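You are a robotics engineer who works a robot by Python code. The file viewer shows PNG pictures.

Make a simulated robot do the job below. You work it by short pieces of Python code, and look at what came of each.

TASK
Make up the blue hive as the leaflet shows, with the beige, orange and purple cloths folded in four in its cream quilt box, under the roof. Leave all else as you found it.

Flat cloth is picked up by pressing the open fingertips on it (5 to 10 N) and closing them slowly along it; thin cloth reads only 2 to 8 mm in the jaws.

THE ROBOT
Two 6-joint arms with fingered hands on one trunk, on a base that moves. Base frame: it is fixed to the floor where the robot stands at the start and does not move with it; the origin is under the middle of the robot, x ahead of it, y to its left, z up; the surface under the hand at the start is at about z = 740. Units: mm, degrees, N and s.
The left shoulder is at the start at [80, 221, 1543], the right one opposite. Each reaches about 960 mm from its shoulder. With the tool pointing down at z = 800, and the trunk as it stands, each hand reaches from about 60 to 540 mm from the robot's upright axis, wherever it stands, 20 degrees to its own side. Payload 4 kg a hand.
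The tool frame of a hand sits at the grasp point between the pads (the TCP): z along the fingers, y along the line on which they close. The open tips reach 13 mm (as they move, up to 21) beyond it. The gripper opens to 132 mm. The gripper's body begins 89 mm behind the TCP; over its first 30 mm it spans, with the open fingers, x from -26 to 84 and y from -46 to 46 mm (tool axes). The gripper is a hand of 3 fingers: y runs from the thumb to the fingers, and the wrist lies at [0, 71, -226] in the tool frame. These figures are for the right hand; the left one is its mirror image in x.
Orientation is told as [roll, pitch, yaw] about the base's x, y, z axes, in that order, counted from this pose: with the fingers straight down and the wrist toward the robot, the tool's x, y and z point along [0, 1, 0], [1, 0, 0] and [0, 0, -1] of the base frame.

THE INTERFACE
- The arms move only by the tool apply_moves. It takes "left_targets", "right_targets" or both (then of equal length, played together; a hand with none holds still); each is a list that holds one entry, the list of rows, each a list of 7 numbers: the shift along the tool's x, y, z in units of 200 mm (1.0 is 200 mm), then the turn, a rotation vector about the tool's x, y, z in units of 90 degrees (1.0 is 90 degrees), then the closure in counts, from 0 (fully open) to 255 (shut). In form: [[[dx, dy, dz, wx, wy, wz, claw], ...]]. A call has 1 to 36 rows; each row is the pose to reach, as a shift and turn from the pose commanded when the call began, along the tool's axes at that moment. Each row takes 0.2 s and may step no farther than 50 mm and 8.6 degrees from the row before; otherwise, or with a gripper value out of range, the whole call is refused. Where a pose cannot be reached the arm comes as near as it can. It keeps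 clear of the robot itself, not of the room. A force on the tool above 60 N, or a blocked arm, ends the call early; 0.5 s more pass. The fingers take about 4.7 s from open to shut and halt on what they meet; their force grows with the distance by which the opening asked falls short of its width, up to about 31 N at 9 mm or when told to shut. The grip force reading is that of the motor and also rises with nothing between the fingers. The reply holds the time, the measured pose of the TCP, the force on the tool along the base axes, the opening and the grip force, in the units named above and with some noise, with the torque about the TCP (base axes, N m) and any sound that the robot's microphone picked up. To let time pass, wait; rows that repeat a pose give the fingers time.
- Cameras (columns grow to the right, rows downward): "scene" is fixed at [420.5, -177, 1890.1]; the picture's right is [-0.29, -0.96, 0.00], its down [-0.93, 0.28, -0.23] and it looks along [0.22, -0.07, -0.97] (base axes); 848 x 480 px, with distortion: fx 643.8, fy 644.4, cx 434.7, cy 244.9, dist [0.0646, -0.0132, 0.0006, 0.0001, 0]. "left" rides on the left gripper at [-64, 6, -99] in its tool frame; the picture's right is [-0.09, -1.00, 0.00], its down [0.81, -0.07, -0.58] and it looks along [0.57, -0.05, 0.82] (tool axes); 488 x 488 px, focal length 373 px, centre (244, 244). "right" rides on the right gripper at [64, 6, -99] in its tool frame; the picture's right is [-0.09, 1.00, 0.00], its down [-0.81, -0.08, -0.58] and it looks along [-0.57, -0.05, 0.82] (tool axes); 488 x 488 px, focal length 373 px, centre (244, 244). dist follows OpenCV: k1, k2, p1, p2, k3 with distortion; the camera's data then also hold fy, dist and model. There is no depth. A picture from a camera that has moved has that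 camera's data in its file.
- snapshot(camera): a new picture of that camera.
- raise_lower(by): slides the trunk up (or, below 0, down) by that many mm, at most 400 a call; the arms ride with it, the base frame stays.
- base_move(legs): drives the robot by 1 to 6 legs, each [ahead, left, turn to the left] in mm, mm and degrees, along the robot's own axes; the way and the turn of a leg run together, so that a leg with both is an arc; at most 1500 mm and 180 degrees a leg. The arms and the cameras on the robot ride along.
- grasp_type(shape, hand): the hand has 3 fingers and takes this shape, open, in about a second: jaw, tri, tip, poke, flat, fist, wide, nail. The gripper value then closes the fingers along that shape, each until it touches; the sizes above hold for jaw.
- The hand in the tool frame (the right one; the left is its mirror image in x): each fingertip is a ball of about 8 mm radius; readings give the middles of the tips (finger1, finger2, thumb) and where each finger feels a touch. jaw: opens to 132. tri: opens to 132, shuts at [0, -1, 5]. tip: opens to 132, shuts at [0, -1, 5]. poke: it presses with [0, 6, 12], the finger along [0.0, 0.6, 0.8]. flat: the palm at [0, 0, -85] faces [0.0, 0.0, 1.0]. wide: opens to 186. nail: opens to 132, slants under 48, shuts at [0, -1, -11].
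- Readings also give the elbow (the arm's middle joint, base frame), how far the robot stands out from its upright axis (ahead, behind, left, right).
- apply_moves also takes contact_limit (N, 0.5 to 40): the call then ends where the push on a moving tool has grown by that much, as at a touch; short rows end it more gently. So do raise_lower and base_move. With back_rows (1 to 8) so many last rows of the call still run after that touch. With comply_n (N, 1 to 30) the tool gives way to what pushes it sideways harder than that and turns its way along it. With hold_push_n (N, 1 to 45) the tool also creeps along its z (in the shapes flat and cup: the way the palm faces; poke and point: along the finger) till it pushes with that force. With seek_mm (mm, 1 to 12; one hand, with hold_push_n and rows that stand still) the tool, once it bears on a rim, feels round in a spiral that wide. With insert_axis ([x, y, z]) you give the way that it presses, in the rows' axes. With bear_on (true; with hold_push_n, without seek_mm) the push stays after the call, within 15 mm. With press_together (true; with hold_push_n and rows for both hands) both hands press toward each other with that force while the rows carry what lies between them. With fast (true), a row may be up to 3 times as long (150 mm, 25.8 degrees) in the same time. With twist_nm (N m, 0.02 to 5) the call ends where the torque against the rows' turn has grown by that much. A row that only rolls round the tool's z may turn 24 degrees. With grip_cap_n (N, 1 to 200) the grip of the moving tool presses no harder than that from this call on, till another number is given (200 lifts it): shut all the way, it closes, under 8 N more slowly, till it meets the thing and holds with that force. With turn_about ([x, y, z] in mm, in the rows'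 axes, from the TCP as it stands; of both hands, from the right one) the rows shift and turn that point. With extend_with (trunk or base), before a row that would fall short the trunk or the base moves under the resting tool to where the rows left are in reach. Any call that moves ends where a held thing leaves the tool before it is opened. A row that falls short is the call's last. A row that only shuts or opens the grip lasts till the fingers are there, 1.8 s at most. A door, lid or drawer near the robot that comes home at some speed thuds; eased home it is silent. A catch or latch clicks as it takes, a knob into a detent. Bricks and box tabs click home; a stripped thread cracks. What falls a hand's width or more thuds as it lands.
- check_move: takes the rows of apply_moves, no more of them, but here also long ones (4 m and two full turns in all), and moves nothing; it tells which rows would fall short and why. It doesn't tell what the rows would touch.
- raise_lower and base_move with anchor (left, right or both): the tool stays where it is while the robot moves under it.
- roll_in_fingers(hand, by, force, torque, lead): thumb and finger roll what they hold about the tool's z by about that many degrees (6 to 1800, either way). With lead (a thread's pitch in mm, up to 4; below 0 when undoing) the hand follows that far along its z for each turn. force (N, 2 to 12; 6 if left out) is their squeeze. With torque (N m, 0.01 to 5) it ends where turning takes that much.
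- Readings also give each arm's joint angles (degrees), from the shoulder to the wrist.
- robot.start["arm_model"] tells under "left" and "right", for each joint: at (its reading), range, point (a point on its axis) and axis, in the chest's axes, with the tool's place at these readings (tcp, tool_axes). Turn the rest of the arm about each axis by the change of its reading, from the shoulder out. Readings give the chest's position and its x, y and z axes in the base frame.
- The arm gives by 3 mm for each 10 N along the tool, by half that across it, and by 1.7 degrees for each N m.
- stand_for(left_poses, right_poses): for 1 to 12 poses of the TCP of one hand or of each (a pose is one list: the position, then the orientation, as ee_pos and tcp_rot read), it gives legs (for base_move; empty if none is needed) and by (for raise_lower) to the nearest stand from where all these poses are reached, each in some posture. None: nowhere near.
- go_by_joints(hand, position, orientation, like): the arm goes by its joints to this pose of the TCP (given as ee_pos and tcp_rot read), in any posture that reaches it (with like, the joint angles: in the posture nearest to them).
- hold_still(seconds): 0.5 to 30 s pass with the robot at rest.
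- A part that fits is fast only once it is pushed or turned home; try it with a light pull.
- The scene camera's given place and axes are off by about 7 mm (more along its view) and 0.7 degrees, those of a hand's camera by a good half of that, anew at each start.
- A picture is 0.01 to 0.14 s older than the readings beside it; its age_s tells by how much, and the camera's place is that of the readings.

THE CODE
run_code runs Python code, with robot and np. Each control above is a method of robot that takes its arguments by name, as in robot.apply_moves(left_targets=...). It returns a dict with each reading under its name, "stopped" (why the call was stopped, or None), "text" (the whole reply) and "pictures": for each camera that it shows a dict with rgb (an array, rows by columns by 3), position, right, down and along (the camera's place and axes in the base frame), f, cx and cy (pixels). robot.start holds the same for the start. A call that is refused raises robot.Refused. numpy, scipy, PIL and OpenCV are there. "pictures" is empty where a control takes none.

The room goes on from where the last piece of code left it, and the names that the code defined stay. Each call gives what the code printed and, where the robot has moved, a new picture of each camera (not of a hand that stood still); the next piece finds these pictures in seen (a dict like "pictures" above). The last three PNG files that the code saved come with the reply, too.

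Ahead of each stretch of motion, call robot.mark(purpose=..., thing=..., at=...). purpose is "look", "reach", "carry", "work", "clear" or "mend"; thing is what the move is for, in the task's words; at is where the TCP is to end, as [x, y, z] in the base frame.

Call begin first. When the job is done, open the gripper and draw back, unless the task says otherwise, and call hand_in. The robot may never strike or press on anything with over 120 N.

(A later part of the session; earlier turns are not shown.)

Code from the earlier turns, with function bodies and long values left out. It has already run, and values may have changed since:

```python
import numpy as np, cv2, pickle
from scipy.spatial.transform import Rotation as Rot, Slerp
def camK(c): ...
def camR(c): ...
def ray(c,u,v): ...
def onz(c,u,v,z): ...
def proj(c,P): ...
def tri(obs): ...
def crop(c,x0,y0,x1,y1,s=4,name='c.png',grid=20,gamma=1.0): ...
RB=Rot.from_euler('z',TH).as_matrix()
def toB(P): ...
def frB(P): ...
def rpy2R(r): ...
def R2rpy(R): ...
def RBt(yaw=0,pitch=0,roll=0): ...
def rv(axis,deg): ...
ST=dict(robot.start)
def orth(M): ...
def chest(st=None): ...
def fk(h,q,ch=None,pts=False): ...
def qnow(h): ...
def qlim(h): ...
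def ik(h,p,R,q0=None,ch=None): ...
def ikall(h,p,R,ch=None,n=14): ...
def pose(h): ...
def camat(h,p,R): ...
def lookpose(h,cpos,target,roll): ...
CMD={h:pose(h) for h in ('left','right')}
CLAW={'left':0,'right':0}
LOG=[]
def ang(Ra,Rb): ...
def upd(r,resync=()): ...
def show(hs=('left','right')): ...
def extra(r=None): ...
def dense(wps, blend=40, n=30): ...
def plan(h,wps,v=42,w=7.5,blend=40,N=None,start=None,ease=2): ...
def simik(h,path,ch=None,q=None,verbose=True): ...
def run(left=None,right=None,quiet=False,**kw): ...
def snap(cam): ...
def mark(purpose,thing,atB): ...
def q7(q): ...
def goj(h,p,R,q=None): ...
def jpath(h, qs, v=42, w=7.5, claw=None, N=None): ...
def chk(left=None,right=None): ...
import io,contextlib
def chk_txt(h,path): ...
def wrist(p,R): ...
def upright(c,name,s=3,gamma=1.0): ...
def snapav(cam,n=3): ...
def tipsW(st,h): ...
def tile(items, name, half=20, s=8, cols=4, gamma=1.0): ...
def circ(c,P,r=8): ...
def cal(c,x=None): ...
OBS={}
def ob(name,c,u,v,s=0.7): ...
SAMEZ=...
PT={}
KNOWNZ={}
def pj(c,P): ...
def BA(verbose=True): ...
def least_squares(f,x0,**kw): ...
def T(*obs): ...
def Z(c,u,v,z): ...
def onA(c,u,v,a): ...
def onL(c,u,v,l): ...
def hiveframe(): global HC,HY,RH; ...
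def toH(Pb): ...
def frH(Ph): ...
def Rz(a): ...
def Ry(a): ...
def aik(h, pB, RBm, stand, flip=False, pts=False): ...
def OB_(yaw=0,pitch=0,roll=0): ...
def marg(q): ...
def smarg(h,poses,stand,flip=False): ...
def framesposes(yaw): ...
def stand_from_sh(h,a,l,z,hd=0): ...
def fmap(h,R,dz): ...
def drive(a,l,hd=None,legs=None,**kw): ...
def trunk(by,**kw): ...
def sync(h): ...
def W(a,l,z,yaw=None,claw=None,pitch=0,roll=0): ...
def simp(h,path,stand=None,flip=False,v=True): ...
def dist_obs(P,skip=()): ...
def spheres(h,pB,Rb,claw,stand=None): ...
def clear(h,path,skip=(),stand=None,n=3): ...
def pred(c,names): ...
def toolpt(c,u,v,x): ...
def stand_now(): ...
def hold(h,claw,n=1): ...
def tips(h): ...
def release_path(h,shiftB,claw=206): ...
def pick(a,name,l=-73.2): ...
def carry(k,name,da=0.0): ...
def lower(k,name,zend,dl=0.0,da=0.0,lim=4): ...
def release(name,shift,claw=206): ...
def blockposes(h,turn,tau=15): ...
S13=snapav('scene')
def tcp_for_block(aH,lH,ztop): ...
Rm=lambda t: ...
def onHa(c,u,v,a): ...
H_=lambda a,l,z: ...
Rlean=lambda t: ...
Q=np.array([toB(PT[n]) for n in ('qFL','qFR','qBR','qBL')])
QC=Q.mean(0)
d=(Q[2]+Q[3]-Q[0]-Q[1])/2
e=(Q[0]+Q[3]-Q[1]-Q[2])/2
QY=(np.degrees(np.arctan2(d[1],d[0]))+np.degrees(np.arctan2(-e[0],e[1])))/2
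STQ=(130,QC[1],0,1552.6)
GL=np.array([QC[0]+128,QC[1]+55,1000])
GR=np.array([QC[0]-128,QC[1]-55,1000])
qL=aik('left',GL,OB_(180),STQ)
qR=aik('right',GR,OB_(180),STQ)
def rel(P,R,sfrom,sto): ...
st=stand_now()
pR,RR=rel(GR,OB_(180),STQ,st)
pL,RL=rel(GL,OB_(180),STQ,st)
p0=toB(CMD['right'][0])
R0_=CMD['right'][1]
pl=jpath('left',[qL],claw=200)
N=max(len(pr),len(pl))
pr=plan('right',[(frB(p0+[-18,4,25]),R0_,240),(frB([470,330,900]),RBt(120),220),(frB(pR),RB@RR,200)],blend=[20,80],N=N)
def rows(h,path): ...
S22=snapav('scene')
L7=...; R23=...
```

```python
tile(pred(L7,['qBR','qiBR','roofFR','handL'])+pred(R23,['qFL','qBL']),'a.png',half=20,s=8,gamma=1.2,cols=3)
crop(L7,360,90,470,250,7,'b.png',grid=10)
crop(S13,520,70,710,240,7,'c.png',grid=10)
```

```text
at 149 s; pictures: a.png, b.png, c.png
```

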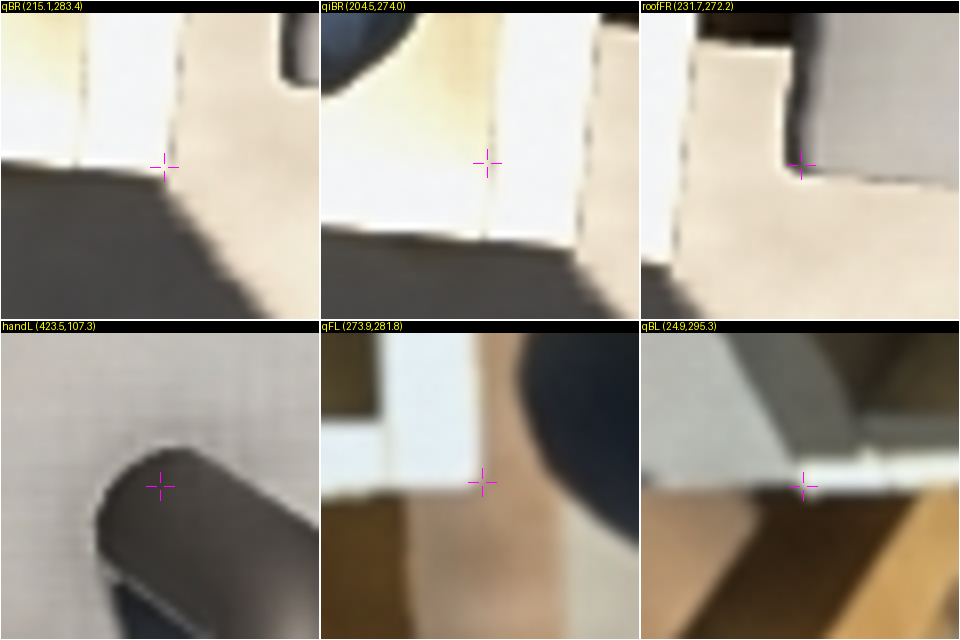

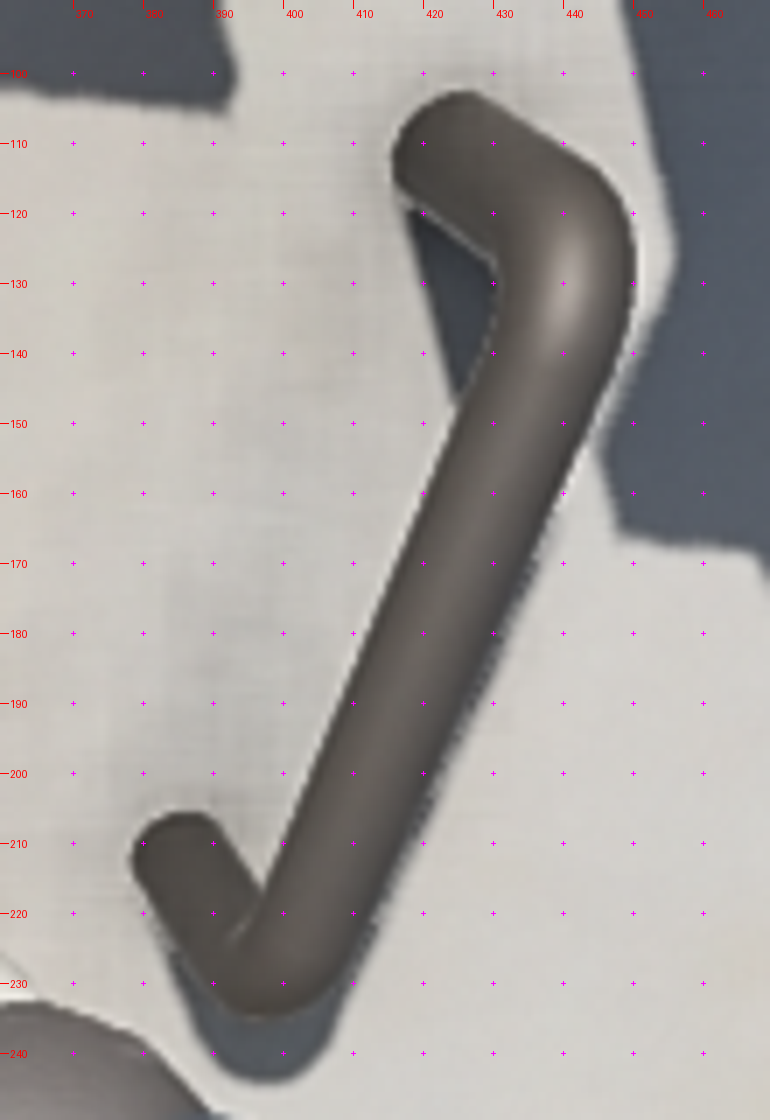

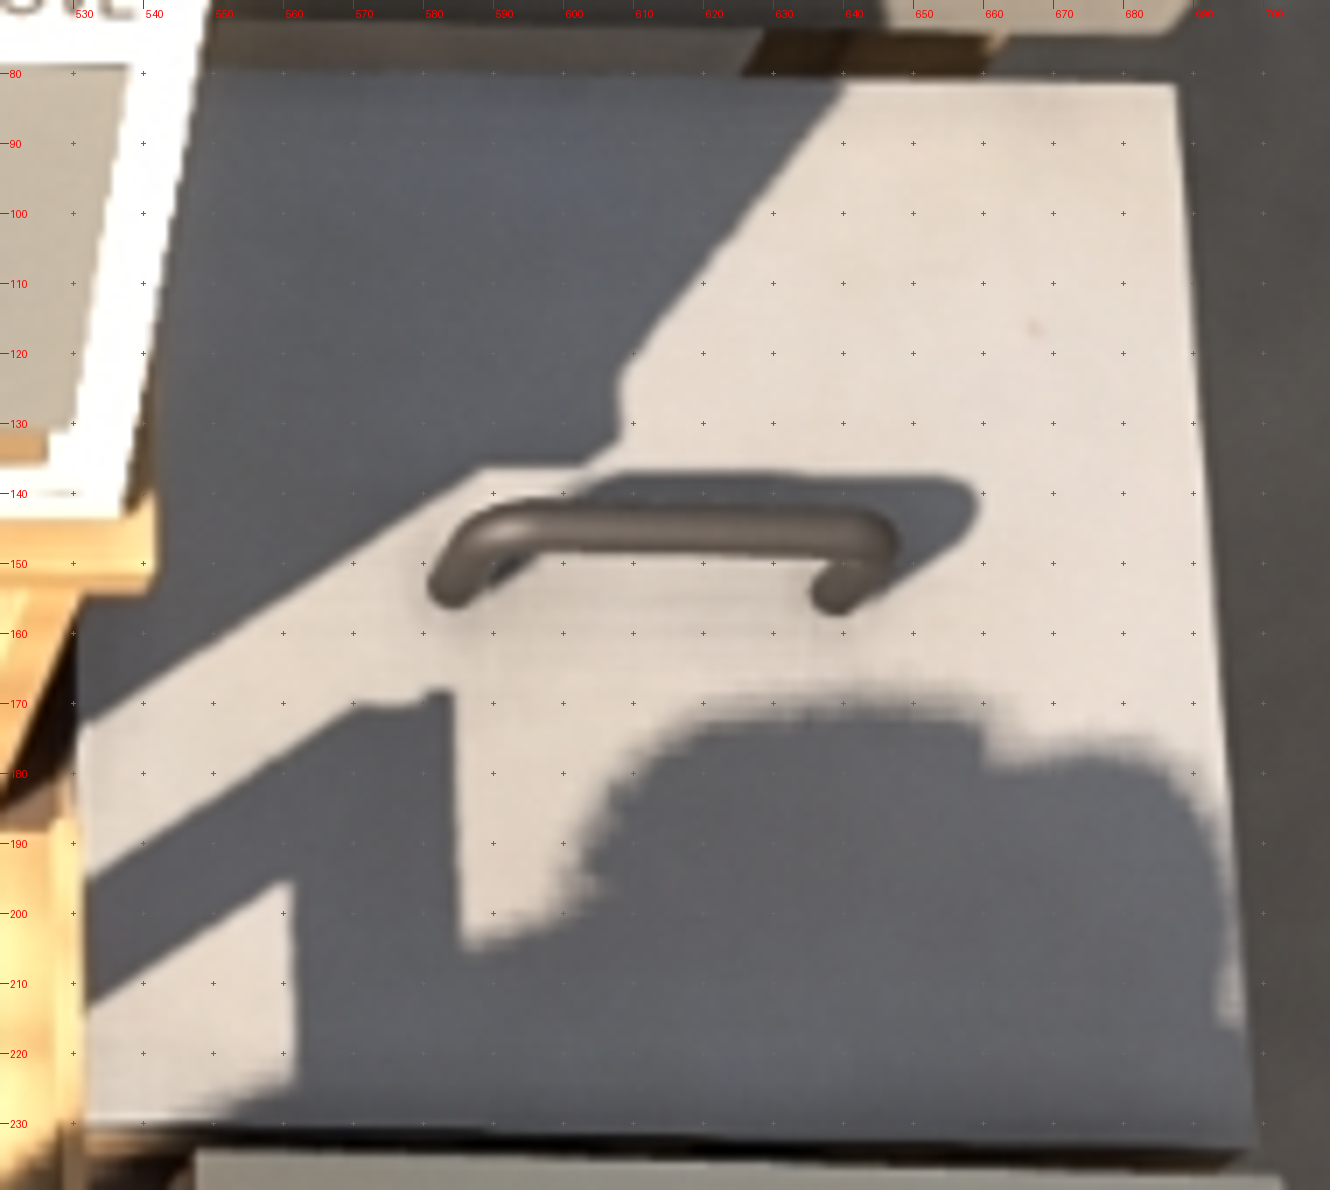

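```python
ob('qBR',L7,215.5,284.6); ob('roofFR',L7,232.3,273.2); ob('qFL',R23,273.6,282.4); ob('qBL',R23,25,296.5)
OBS['handL']=[(S13,584.2,152.8,.5),(L7,424.5,111,1.)]; ob('handR',S13,639,154,.5); ob('handR',L7,385.5,212,1.)
SAMEZ.append(['handL','handR','roofFR']); KNOWNZ['rBL']=(755.5,1.5)
with contextlib.redirect_stdout(io.StringIO()): BA(False)
hiveframe()
Q=np.array([toB(PT[n]) for n in ('qFL','qFR','qBR','qBL')]); QC=Q.mean(0); d=(Q[2]+Q[3]-Q[0]-Q[1])/2; e=(Q[0]+Q[3]-Q[1]-Q[2])/2
QY=(np.degrees(np.arctan2(d[1],d[0]))+np.degrees(np.arctan2(-e[0],e[1])))/2; print(QC,QY,[toB(PT[n]) for n in ('handL','handR','roofFR')])
zr=toB(PT['roofFR'])[2]; ha=toB(PT['handL'])[0]
print('roof',Z(S13,687.3,81.5,zr),Z(S13,531,175,zr),'bar',onA(L7,431,156,ha),onA(L7,408,210,ha),onA(S13,600,144.7,ha),onA(S13,635,145.7,ha))
mark('reach','cream quilt box',(QC[0]-128,QC[1]-55,792))
trunk(-160); sync('left'); sync('right')
GL=np.array([QC[0]+128-.5,QC[1]+55,792]); GR=np.array([QC[0]-128-.5,QC[1]-55,792])
pl=plan('left',[W(GL[0],GL[1],825,180,200),W(*GL,180,200)],v=18,blend=10,N=6); pr=plan('right',[W(GR[0],GR[1],825,180,200),W(*GR,180,200)],v=18,blend=10,N=6)
chk(left=pl,right=pr)
```

```text
hive [673.4 234.9 936.5] 1.08 267.1324165810343 268.11921715152386
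[ 623.6 -382.5  802.4] -0.12238999721817242 [array([ 922.5, -326.4,  772.5]), array([ 922.1, -426.8,  772.5]), array([ 775.1, -524.3,  772.4])]
roof [1069.4 -524.2  772.4] [ 877.2 -227.7  772.4] bar [ 922.5 -352.2  811.5] [ 922.5 -403.3  811.1] [ 922.5 -345.2  810.9] [ 922.5 -407.7  809.1]
left B [ 763.1 -318.6  842.2] rpyB [   0.2    0.1 -178.8] F_B [ 0.1  0.1 -0.1] T_B [-0.01, -0.01, 0.01] w 30.5 gf 0.1 q [ -19.5   17.1   83.1  -13.8  -62.3 -158.3] err [-0.1 -1.3  0.3] 0.2
right B [ 509.6 -436.5  842.2] rpyB [  -0.1    0.1 -179.1] F_B [ 0.3 -0.1  0.7] T_B [0.03, 0.05, 0.02] w 26.6 gf 0.1 q [ -38.7  -17.7  121.4  -25.2  -72.1 -139.9] err [ 1.1 -1.3  1. ] 0.2
t 151.4 stopped None base [24.5, -415.6, -16.4] chest z 1392.9
every row is in reach
at 151 s; pictures: scene, right, left
```

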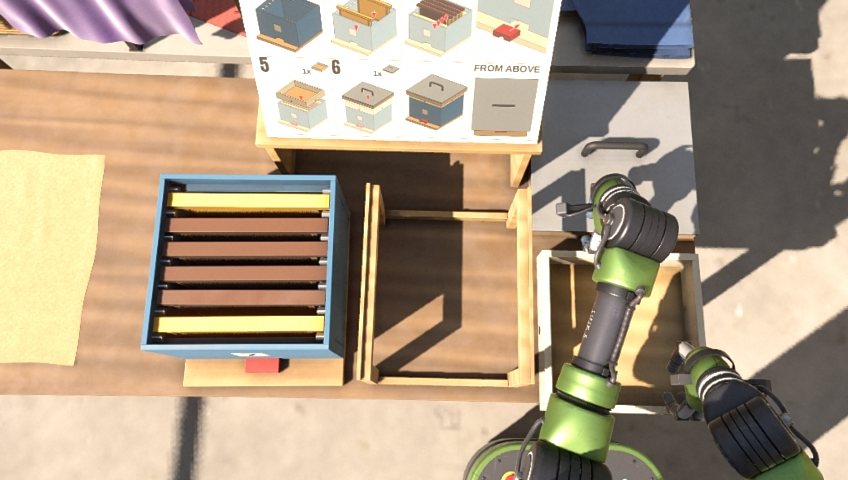

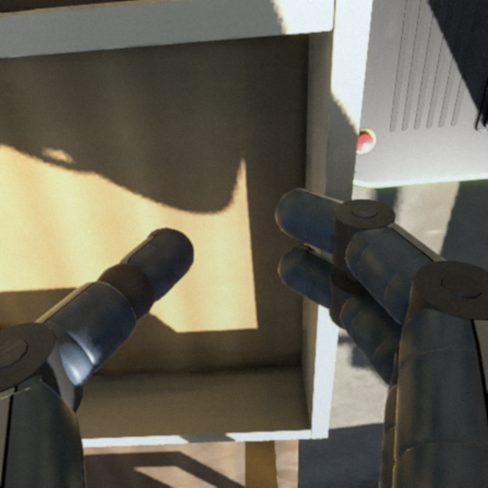

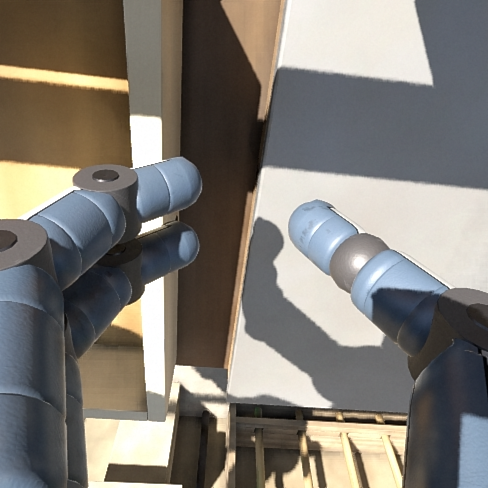

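```python
print(LOG[-1])
L8=snapav('left'); R24=snapav('right'); S24=snapav('scene')
crop(S24,520,225,730,430,6,'a.png',gamma=.9)
tile([(R24,328,438,'FL'),(R24,312,429,'iFL'),(R24,335,31,'iFR'),(L8,164,421,'BR'),(L8,148,411,'iBR')],'b.png',half=20,s=8,cols=3)
```

```text
time_s: 151.4
left_ee_pos: [630.1, -535.5, 842.2]
left_tcp_rot: [0.2, 0.1, 163.5]
left_contact_force: [0.1, 0.1, -0.1]
left_ft_torque: [-0.01, -0.01, 0.01]
left_width: 30.5
left_grasp_force: 0.1
left_shape: jaw
left_fingertips: [[-12.3, 21.8, 5.4], [11.0, 21.7, 4.9], [-0.3, -22.8, 3.8]]
left_joint angles: [-19.5, 17.1, 0.0, 83.1, -13.8, -62.3, -158.3]
left_elbow: [283.0, -312.0, 1046.0]
right_ee_pos: [352.8, -570.8, 842.2]
right_tcp_rot: [-0.1, 0.1, 163.2]
right_contact_force: [0.2, -0.2, 0.7]
right_ft_torque: [0.04, 0.04, 0.02]
right_width: 26.6
right_grasp_force: 0.1
right_shape: jaw
right_fingertips: [[11.6, 21.9, 4.8], [-12.1, 22.3, 5.9], [-0.1, -24.0, 5.4]]
right_joint angles: [-38.7, -17.7, 0.0, 121.4, -25.2, -72.1, -139.9]
right_elbow: [-33.0, -679.0, 1024.0]
trunk travel left (down, up): [-645.0, 195.0]
robot x, y, heading: [24.5, -415.6, -16.4]
stands out: [680.0, 290.0, 310.0, 340.0]
chest position: [27.2, -416.4, 1392.9]
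chest axes: [[0.959, -0.2833, -0.0019], [0.2833, 0.959, 0.0003], [0.0017, -0.0008, 1.0]]
at 151 s; pictures: a.png, b.png
```

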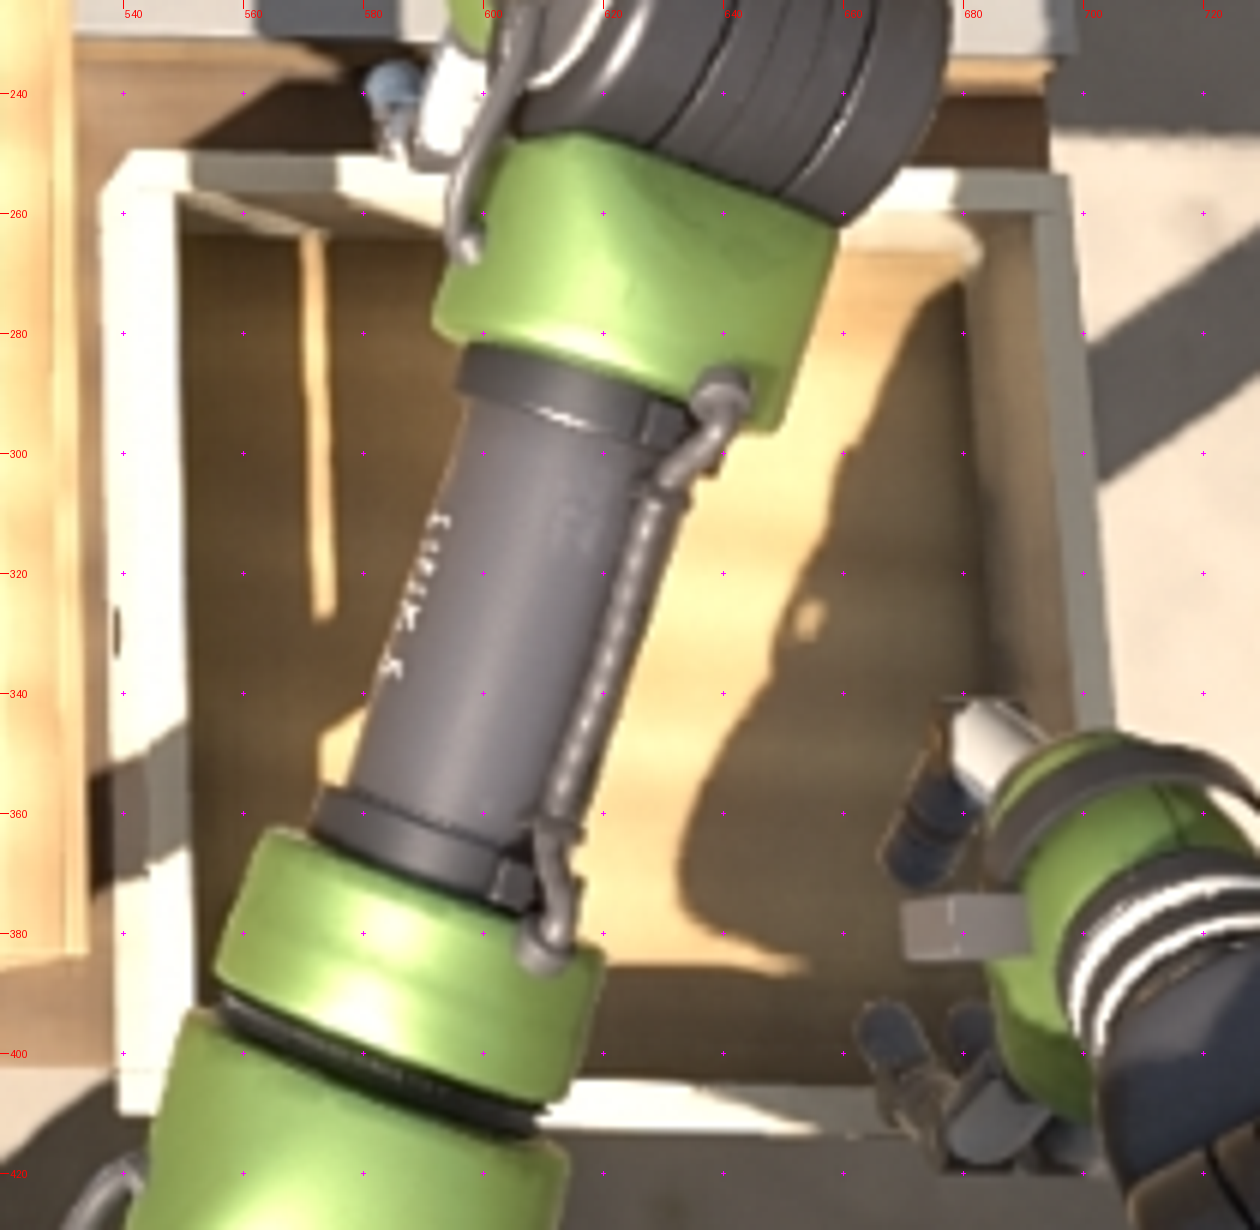

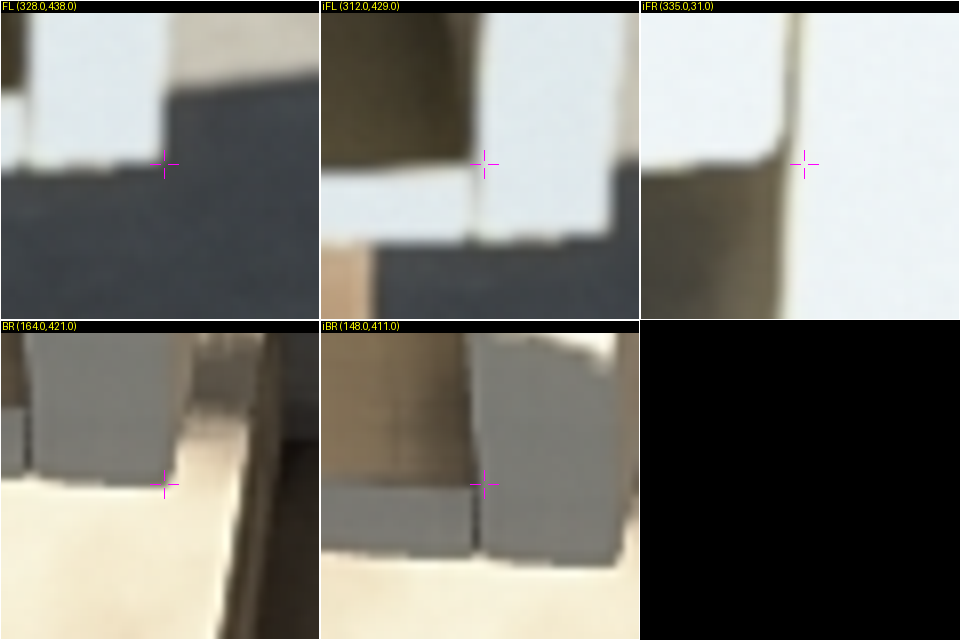

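```python
zq=802.4
c1=[Z(S24,541.3,249.3,zq),Z(S24,697.6,253.6,zq),Z(R24,328,438,zq),Z(R24,311,429,zq),Z(R24,332.5,30,zq),Z(L8,164.5,421.3,zq),Z(L8,146.7,411,zq),Z(L8,160,0,zq),Z(L8,127,0,zq),Z(S24,620,413,zq)]
for n,c in zip(['S BL','S BR','R FL','R iFL','R iFR','L BR','L iBR','L back outer','L back inner','S front'],c1): print(n,c)
print(T((S24,697.6,253.6),(L8,164.5,421.3)))
```

```text
S BL [ 730.2 -238.4  802.4]
S BR [ 728.6 -505.6  802.4]
R FL [ 461.4 -237.8  802.4]
R iFL [ 474.  -251.1  802.4]
R iFR [ 475.  -495.6  802.4]
L BR [ 729.9 -505.2  802.4]
L iBR [ 718.3 -493.7  802.4]
L back outer [ 730.7 -262.5  802.4]
L back inner [ 720.5 -263.6  802.4]
S front [ 460.7 -358.6  802.4]
(array([ 729.3, -506.2,  801.6]), [0.6, 0.6])
at 151 s; pictures: none, as the robot has not moved
```

```python
QC=np.array([595.7,-372,802.4]); QY=-0.2
sync('left'); sync('right')
GL=np.array([QC[0]+128-.3,QC[1]+52,792]); GR=np.array([QC[0]-128-.5,QC[1]-52,792])
pl=plan('left',[W(GL[0],GL[1],835,180,200),W(*GL,180,200)],v=18,blend=12,N=8); pr=plan('right',[W(GR[0],GR[1],835,180,200),W(*GR,180,200)],v=18,blend=12,N=8)
simp('left',pl); simp('right',pr)
t=robot.check_move(left_targets=[rows('left',pl)],right_targets=[rows('right',pr)])['text']; print(t[:200])
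if t.startswith('every'):
    mark('reach','cream quilt box',GR)
    run(left=pl,right=pr)
    L9=snapav('left'); R25=snapav('right'); S25=snapav('scene')
```

```text
left n 8 margin 13.7 jump 2.0 min [ -21.    11.6   82.   -15.1  -62.9 -158.3] max [ -19.5   17.2   88.1  -13.8  -56.3 -156.1]
right n 8 margin 25.1 jump 3.0 min [ -46.9  -20.8  115.3  -31.   -74.1 -139.7] max [ -38.8  -17.5  121.9  -25.3  -68.5 -126.9]
every row is in reach
left fingertips at the last pose, as now bent (base frame): [[575.0, -507.0, 786.0], [568.0, -530.0, 786.0], [615.0, -532.0, 787.0]]
right fingertips at the last pose, as now ben
  >> left joints allow a turn about the tool's z of: [10.0, -130.0]
  >> right joints allow a turn about the tool's z of: [70.0, -30.0]
left B [ 723.4 -319.7  791.3] rpyB [   0.2   -0.1 -179.9] F_B [ 0.5 -0.2  0.2] T_B [0.03, 0.06, 0.03] w 30.5 gf 0.1 q [ -21.    11.1   82.9  -15.   -56.5 -156. ] err [ 0.   0.3 -0.7] 0.2
right B [ 467.2 -424.   791.2] rpyB [  -0.1    0.1 -179.9] F_B [-0.1  0.7  0.4] T_B [-0.11, 0.01, -0.01] w 26.6 gf 0.1 q [ -47.6  -21.3  115.5  -31.4  -68.4 -126.3] err [ 0.  -0.  -0.8] 0.2
t 153.5 stopped None base [24.5, -415.6, -16.4] chest z 1392.8
at 154 s; pictures: scene, right, left
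```

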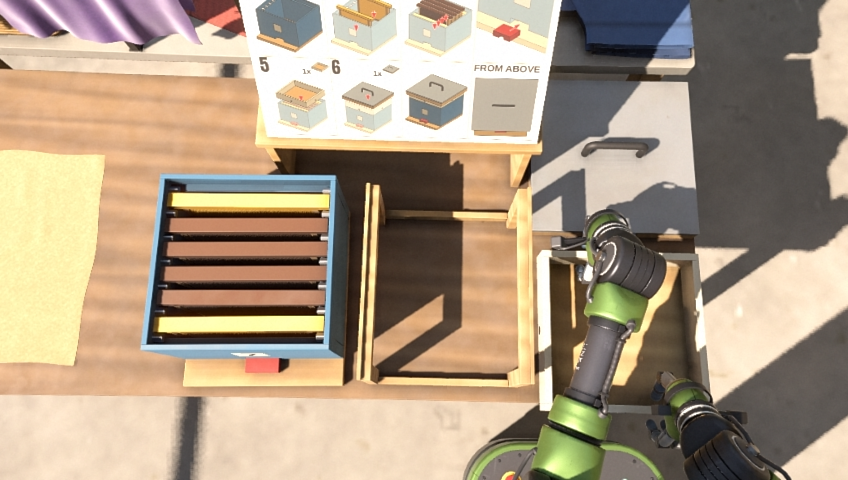

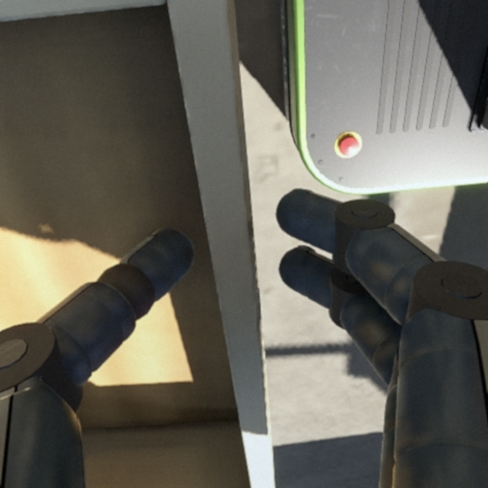

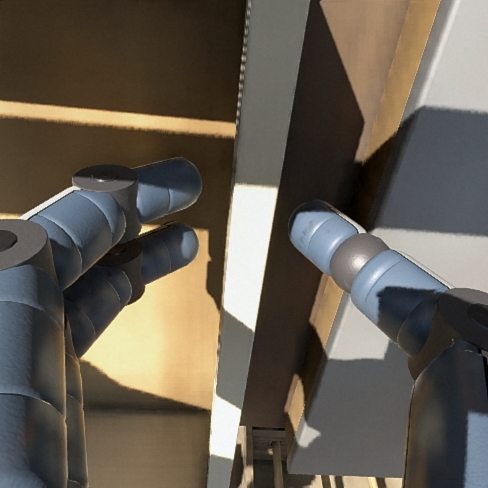

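```python
sync('left'); sync('right')
run(left=hold('left',255,2),right=hold('right',255,2))
G0={h:pose(h) for h in ('left','right')}
if 6<ST['left_width']<14 and 6<ST['right_width']<14:
    mark('carry','cream quilt box',(HC[0]-128,HC[1]-52,988))
    pl=plan('left',[(CMD['left'][0]+[0,0,45],None,255)],N=5,ease=2); pr=plan('right',[(CMD['right'][0]+[0,0,45],None,255)],N=5,ease=2)
    run(left=pl,right=pr)
    L10=snapav('left'); R26=snapav('right'); S26=snapav('scene')
```

```text
>> left_mean force: [0.28, -0.03, 0.27]
  >> left_touch: [[-10.8, 4.7, 3.8], [12.1, 5.1, 3.8], [-0.3, -7.5, 2.3]]
  >> right_mean force: [0.46, 0.21, 0.48]
  >> right_touch: [[12.5, 6.7, 5.4], [-11.5, 6.1, 5.3], [-0.3, -5.5, 3.3]]
  >> left joints allow a turn about the tool's z of: [10.0, -130.0]
  >> right joints allow a turn about the tool's z of: [70.0, -30.0]
left B [ 723.3 -319.6  790.4] rpyB [   0.2   -0.2 -179.9] F_B [-0.4  0.1  0. ] T_B [-0.05, 0.13, 0.02] w 11.5 gf 31.1 q [ -21.    11.1   82.7  -15.   -56.5 -155.9] err [-0.1  0.1 -0.9] 0.1
right B [ 467.3 -424.   790.4] rpyB [  -0.1   -0.1 -179.9] F_B [0.6 0.2 0.5] T_B [-0.0, 0.07, 0.0] w 5.8 gf 31.3 q [ -47.5  -21.2  115.4  -31.3  -68.3 -126.3] err [ 0.1  0.  -0.8] 0.2
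t 156.0 stopped None base [24.5, -415.6, -16.4] chest z 1392.8
at 156 s; pictures: scene, right, left
```

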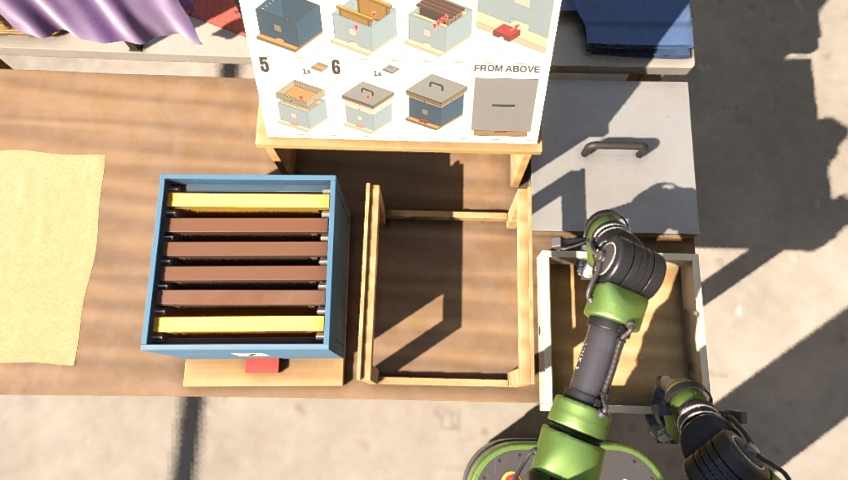

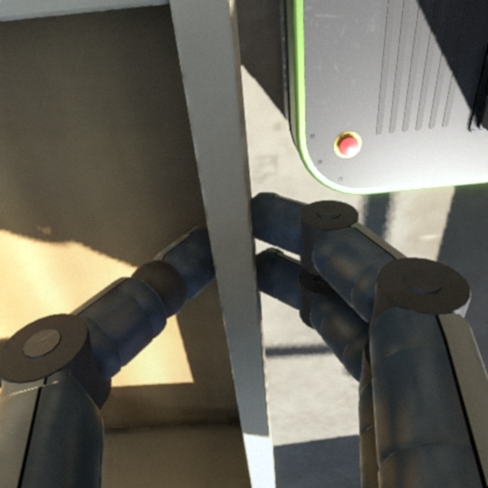

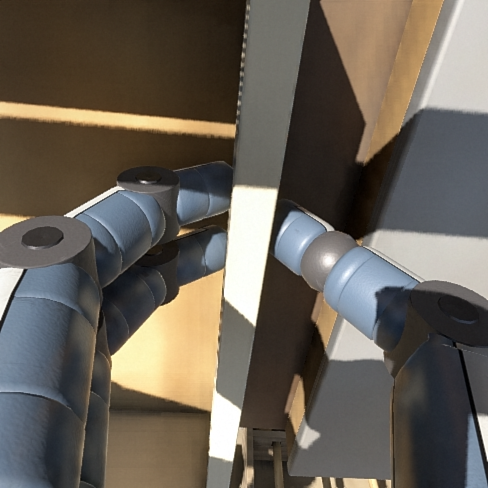

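```python
mark('carry','cream quilt box',(HC[0]-128,HC[1]-52,988))
pl=plan('left',[(CMD['left'][0]+[0,0,45],None,255)],N=5,ease=2); pr=plan('right',[(CMD['right'][0]+[0,0,45],None,255)],N=5,ease=2)
r=run(left=pl,right=pr)
if not r['stopped'] and ST['left_contact_force'][2]<-1 and ST['right_contact_force'][2]<-1:
    trunk(180)
L10=snapav('left'); R26=snapav('right'); S26=snapav('scene')
```

```text
>> left_touch: [[-10.9, 5.1, 4.6], [11.6, 5.1, 3.8], [0.2, -6.7, 2.1]]
  >> right_touch: [[12.1, 5.5, 5.0], [-11.0, 6.0, 5.9], [-0.4, -5.1, 4.8]]
  >> left joints allow a turn about the tool's z of: [10.0, -100.0]
  >> right joints allow a turn about the tool's z of: [60.0, -30.0]
left B [ 724.4 -320.   836.8] rpyB [   0.2   -0.2 -179.9] F_B [-0.1 -0.1 -2.6] T_B [-0.01, 0.12, -0.01] w 11.5 gf 31.2 q [ -21.    11.4   90.1  -13.9  -63.9 -158.2] err [ 0.9 -0.3  0.5] 0.1
right B [ 467.9 -423.3  836.6] rpyB [  -0.1    0.  -179.9] F_B [ 0.9 -0.  -4. ] T_B [0.01, 0.11, -0.01] w 5.8 gf 30.9 q [ -47.6  -20.9  122.9  -30.   -75.1 -130.4] err [0.7 0.7 0.4] 0.1
t 158.2 stopped None base [24.5, -415.6, -16.4] chest z 1392.8
  >> left_touch: [[-10.8, 5.2, 4.2], [11.7, 4.8, 3.8], [0.0, -6.4, 2.4]]
  >> right_touch: [[11.5, 6.7, 5.4], [-10.5, 5.2, 4.9], [0.0, -5.6, 4.2]]
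left B [ 724.6 -320.3 1015.3] rpyB [   0.2   -0.2 -179.9] F_B [ 0.4 -0.4 -3.4] T_B [0.04, 0.16, -0.01] w 11.5 gf 31.2 q [ -21.    11.4   90.   -13.9  -63.8 -158.1] err [ 0.9 -0.3  0.5] 0.1
right B [ 468.2 -423.4 1015.2] rpyB [  -0.1    0.  -179.9] F_B [ 0.2  0.6 -4.1] T_B [-0.09, 0.01, -0.04] w 6.0 gf 31.2 q [ -47.6  -20.9  122.8  -30.1  -75.  -130.4] err [0.7 0.7 0.4] 0.1
t 161.0 stopped None base [24.5, -415.6, -16.4] chest z 1572.0
at 161 s; pictures: scene, right, left
```

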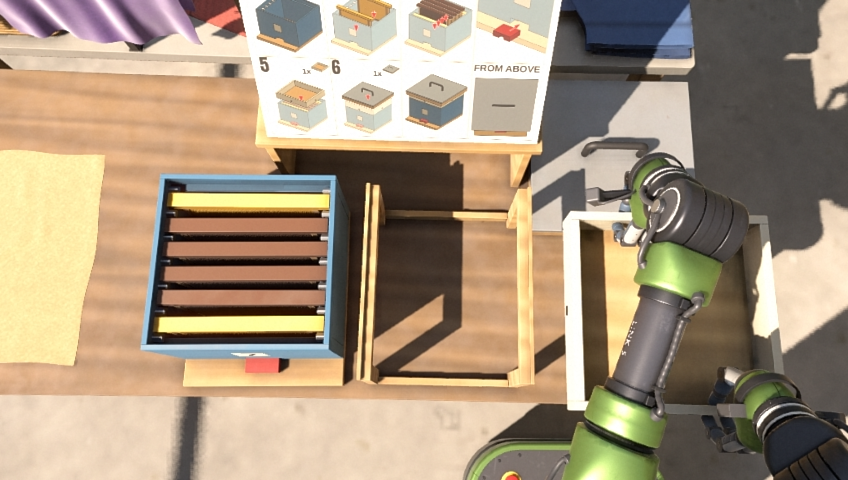

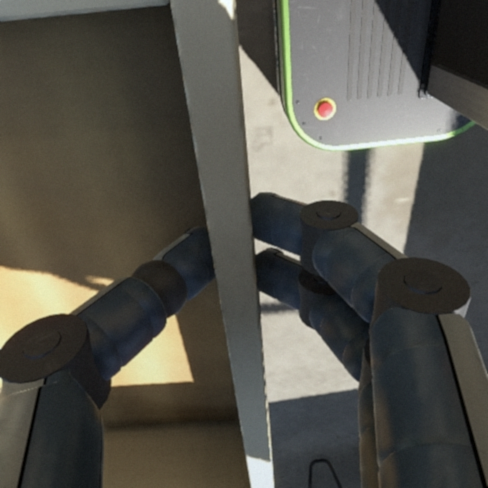

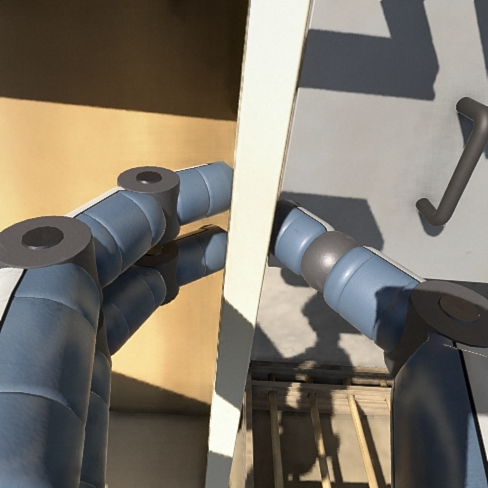

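```python
# box pose relative to the hands
mid0=(toB(G0['left'][0])+toB(G0['right'][0]))/2; d0=toB(G0['left'][0])-toB(G0['right'][0]); a0=np.arctan2(d0[1],d0[0])
def boxpose():
    pl,pr=toB(ST['left_ee_pos']),toB(ST['right_ee_pos']); d=pl-pr; dy=np.arctan2(d[1],d[0])-a0
    return (pl+pr)/2+Rz(dy)@(QC-mid0), QY+np.degrees(dy)
print(boxpose())
s=stand_now(); drive(s[0]+28,s[1]+598,s[2]+1.2); print(boxpose(),HC,HY)
L11=snapav('left'); R27=snapav('right'); S27=snapav('scene')
```

```text
(array([ 596.8, -372. , 1027.2]), np.float64(-0.4687099035789277))
  >> left_touch: [[-11.5, 4.6, 3.6], [11.5, 4.9, 4.5], [-0.1, -6.8, 2.8]]
  >> right_touch: [[12.3, 5.6, 5.3], [-10.9, 5.9, 4.6], [-0.3, -6.4, 4.8]]
left B [ 757.2  282.7 1016.2] rpyB [   0.1   -0.2 -179.5] F_B [-0.1  0.1 -2.9] T_B [-0.08, 0.19, -0.02] w 11.5 gf 31.3 q [ -21.1   11.4   90.1  -13.9  -63.9 -158.1] err [ 0.9 -0.3  0.5] 0.1
right B [ 501.3  178.  1015.5] rpyB [  -0.2    0.  -179.5] F_B [ 0.9  0.3 -3.2] T_B [-0.02, 0.02, -0.02] w 6.0 gf 30.5 q [ -47.7  -21.   122.9  -30.1  -75.1 -130.3] err [0.7 0.8 0.4] 0.1
t 164.7 stopped None base [239.5, 146.9, -16.3] chest z 1572.0
stand [ 176.1  209.6    1.4 1572. ]
(array([ 629.6,  230.2, 1027.8]), np.float64(-0.13801763216054092)) [673.4 234.9 936.5] 1.0840239811093377
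at 165 s; pictures: scene, right, left
```

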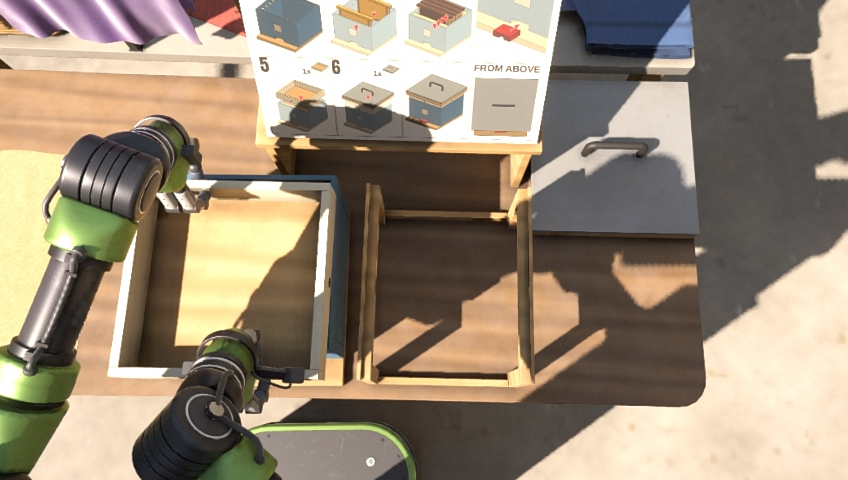

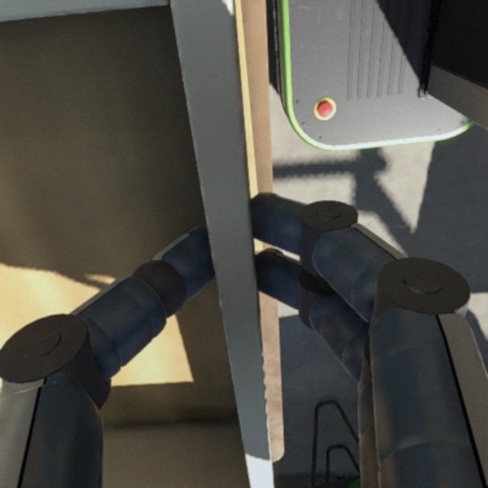

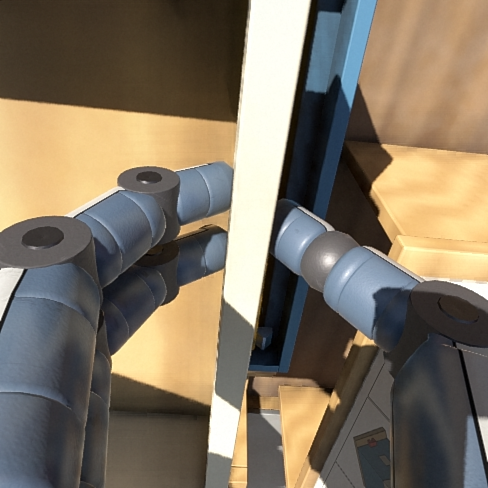

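```python
def boxmove(c,yaw,N,**kw):
    sync('left'); sync('right'); c0,y0=boxpose(); out={'left':[],'right':[]}
    k=np.arange(N)+.5; sp=np.minimum(1,np.minimum(k,N-k)/kw.pop('ease',2)); s=np.cumsum(sp)/sp.sum()
    zs=kw.pop('zs',1)
    for t in s:
        M=Rz(np.radians(yaw-y0)*t); cc=c0+(np.array(c)-c0)*np.array([t,t,t**zs])
        for h in out: out[h].append((frB(cc+M@(toB(CMD[h][0])-c0)),M@CMD[h][1],CLAW[h]))
    simp('left',out['left']); simp('right',out['right'])
    r=run(left=out['left'],right=out['right'],**kw); print('box',boxpose()); return r
boxmove([HC[0],HC[1],936.5+62.4+9],HY,8,zs=2.5)
L12=snapav('left'); R28=snapav('right'); S28=snapav('scene')
crop(S28,100,140,370,400,5,'a.png',gamma=1.0)
```

```text
left n 8 margin 13.5 jump 2.0 min [ -20.5   12.1   77.6  -13.9  -63.7 -158.5] max [ -18.3   17.9   89.1  -13.6  -58.  -158. ]
right n 8 margin 24.8 jump 2.0 min [ -46.8  -20.1  115.3  -29.4  -74.6 -137.3] max [ -40.3  -15.5  122.2  -26.1  -69.1 -131.3]
  >> left_touch: [[-11.9, 5.4, 4.4], [12.0, 5.3, 4.2], [0.0, -6.9, 2.5]]
  >> right_touch: [[12.6, 6.1, 5.2], [-10.8, 6.8, 5.4], [0.6, -6.0, 3.9]]
  >> left joints allow a turn about the tool's z of: [10.0, -190.0]
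  >> right joints allow a turn about the tool's z of: [70.0, -20.0]
left B [799.5 291.9 996.2] rpyB [   0.2   -0.1 -178.6] F_B [ 1.3  0.2 -2.5] T_B [0.02, 0.18, 0.02] w 11.3 gf 31.3 q [ -18.8   17.3   78.7  -13.8  -58.1 -158.1] err [-0.4  1.7 -0. ] 0.4
right B [545.9 182.  995.9] rpyB [  -0.1   -0.1 -178.3] F_B [-0.4 -0.  -3.4] T_B [-0.05, 0.05, -0.02] w 6.2 gf 31.1 q [ -40.6  -16.2  116.   -26.5  -69.4 -136.8] err [-0.3  1.9  0.4] 0.1
t 166.9 stopped None base [239.5, 147.1, -16.3] chest z 1572.1
box (array([ 673.1,  236.8, 1008.1]), np.float64(1.049856097685424))
at 167 s; pictures: scene, right, left, a.png
```

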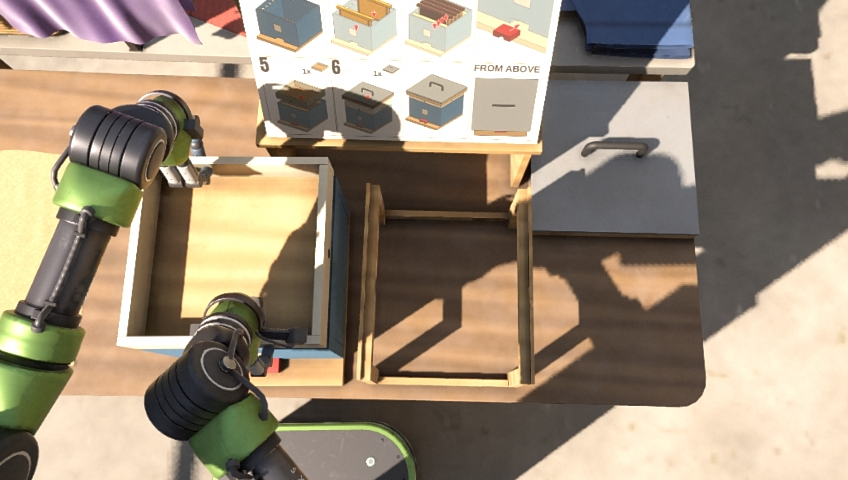

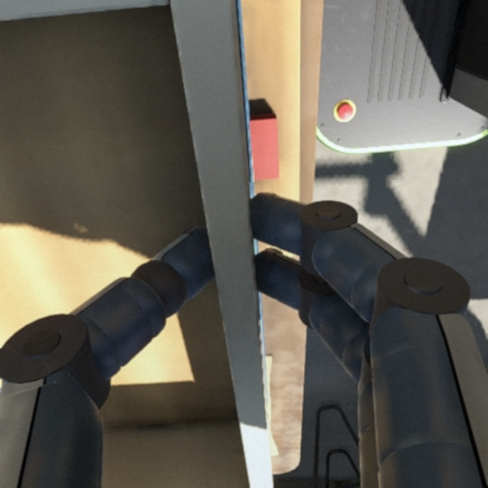

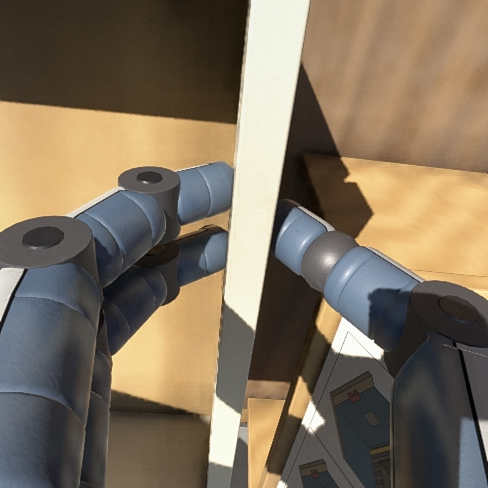

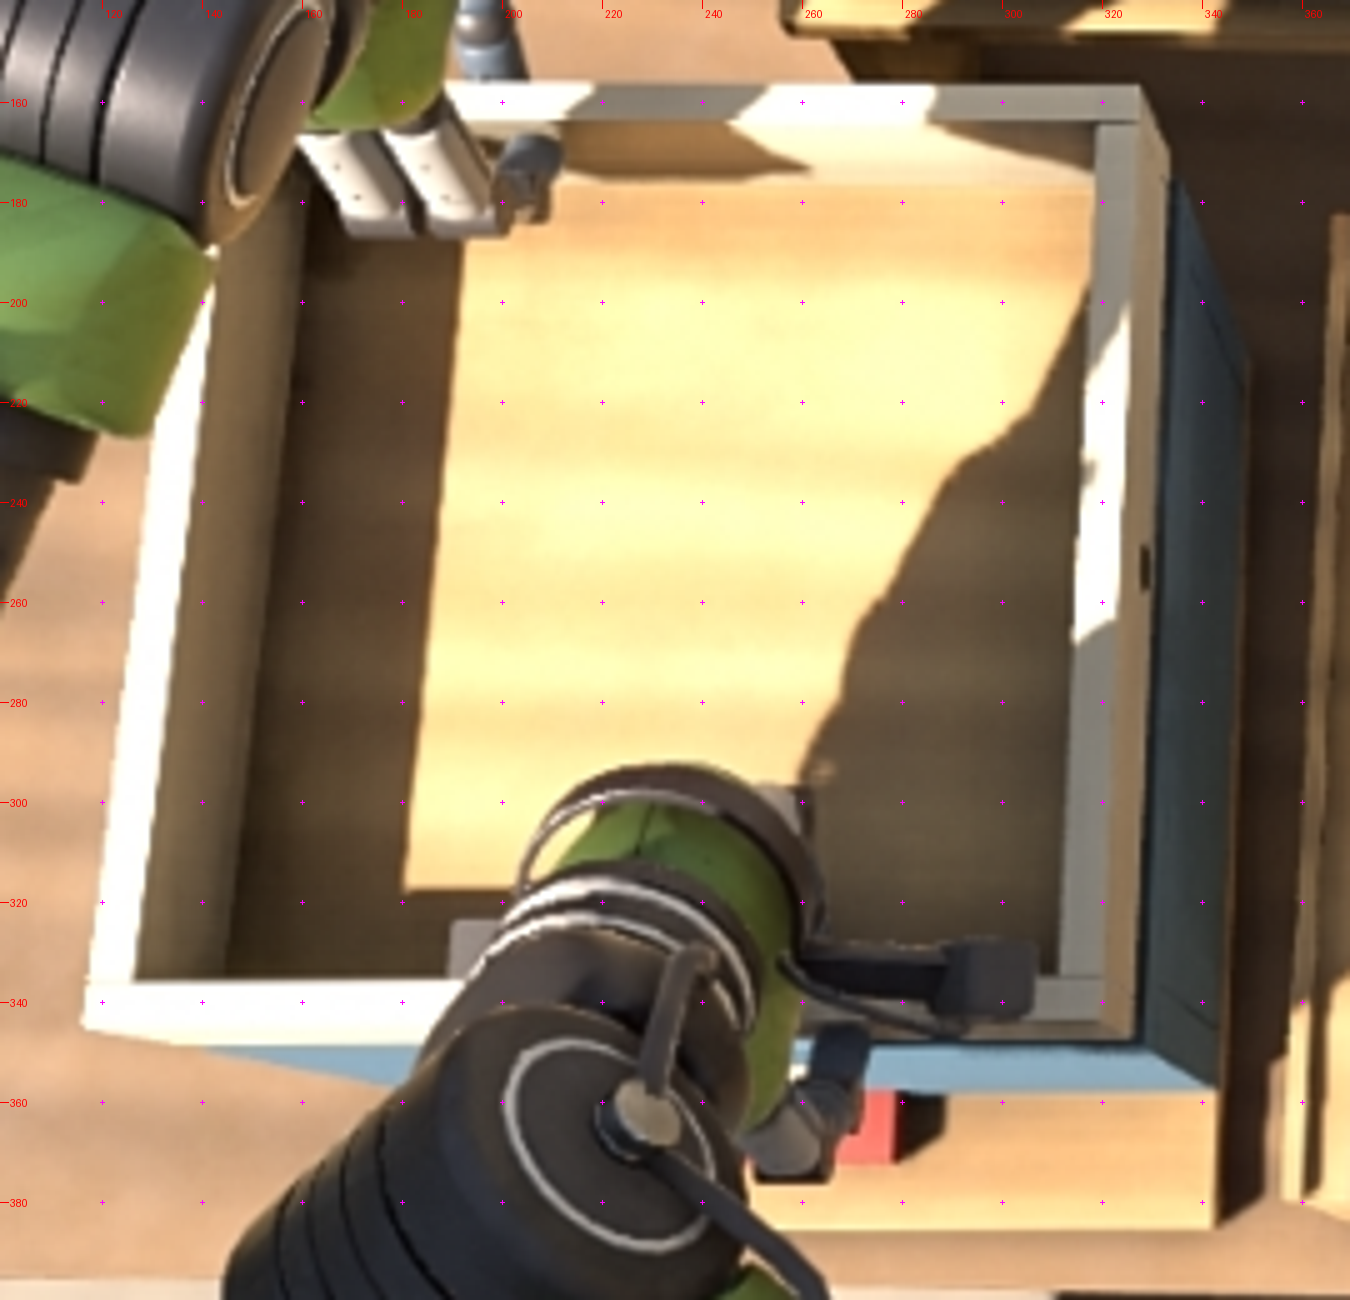

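```python
zt=boxpose()[0][2]
C=np.array([toH(Z(S28,u,v,zt)) for u,v in [(327.6,156.5),(319.5,343.2),(115.7,344.5)]]); print(C)
print('bottom',toH(Z(S28,326.5,347,zt-62.4)),toH(Z(S28,333.5,170.5,zt-62.4)))
off=np.array([(C[0,0]+(C[1,0]+C[2,0])/2)/2,(C[2,1]+(C[0,1]+C[1,1])/2)/2,0]); print(off)
c0,y0=boxpose()
tg=c0-RH@off; tg[2]=936.5+62.4-2.5; print(tg)
mark('carry','cream quilt box',toB(ST['right_ee_pos'])+tg-c0)
boxmove([tg[0],tg[1],zt-4],HY,2,ease=.5,quiet=True)
r=boxmove(tg,HY,5,ease=.5,contact_limit=5)
```

```text
[[ 134.8 -132.5 1008. ]
 [-133.1 -132.6 1008. ]
 [-133.4  134.7 1008. ]]
bottom [-132.6 -132.5  945.6] [ 136.9 -132.1  945.6]
[0.8 1.1 0. ]
[672.3 235.7 996.4]
left n 2 margin 14.0 jump 0.0 min [ -18.5   17.7   77.2  -13.9  -57.6 -158. ] max [ -18.5   17.7   77.5  -13.8  -57.3 -157.8]
right n 2 margin 31.8 jump 0.0 min [ -40.2  -15.8  114.9  -26.1  -68.9 -137.3] max [ -40.2  -15.7  115.2  -26.1  -68.6 -137.2]
box (array([ 672.6,  235.5, 1003.9]), np.float64(1.1138235389784759))
left n 5 margin 14.3 jump 0.0 min [ -18.5   17.7   75.9  -14.1  -57.  -157.7] max [ -18.5   17.8   76.9  -14.   -56.1 -157.4]
right n 5 margin 32.4 jump 0.0 min [ -40.2  -15.8  113.6  -26.4  -68.3 -137. ] max [ -40.1  -15.8  114.6  -26.2  -67.4 -136.4]
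  >> left_touch: [[-11.1, 4.5, 3.6], [11.6, 5.0, 3.5], [0.1, -6.7, 2.8]]
  >> right_touch: [[11.5, 6.1, 4.0], [-10.9, 6.3, 5.0], [-0.3, -6.0, 3.9]]
  >> left joints allow a turn about the tool's z of: [10.0, -130.0]
  >> right joints allow a turn about the tool's z of: [70.0, -20.0]
left B [799.2 290.9 984.7] rpyB [   0.2   -0.1 -178.5] F_B [-0.   0.1 -2.8] T_B [-0.03, 0.04, 0.02] w 11.3 gf 30.8 q [ -18.9   17.3   76.8  -14.2  -56.3 -157.3] err [ 0.5  0.1 -0.1] 0.0
right B [545.6 181.  984.3] rpyB [  -0.1   -0.1 -178.3] F_B [ 0.4  0.8 -2.8] T_B [-0.08, 0.07, -0.04] w 6.2 gf 30.7 q [ -40.5  -16.4  114.3  -26.8  -67.6 -136. ] err [0.4 0.1 0.3] 0.0
t 169.3 stopped None base [239.5, 147.1, -16.3] chest z 1572.1
box (array([672.8, 235.8, 996.5]), np.float64(1.0704824070082781))
at 169 s; pictures: scene, right, left
```

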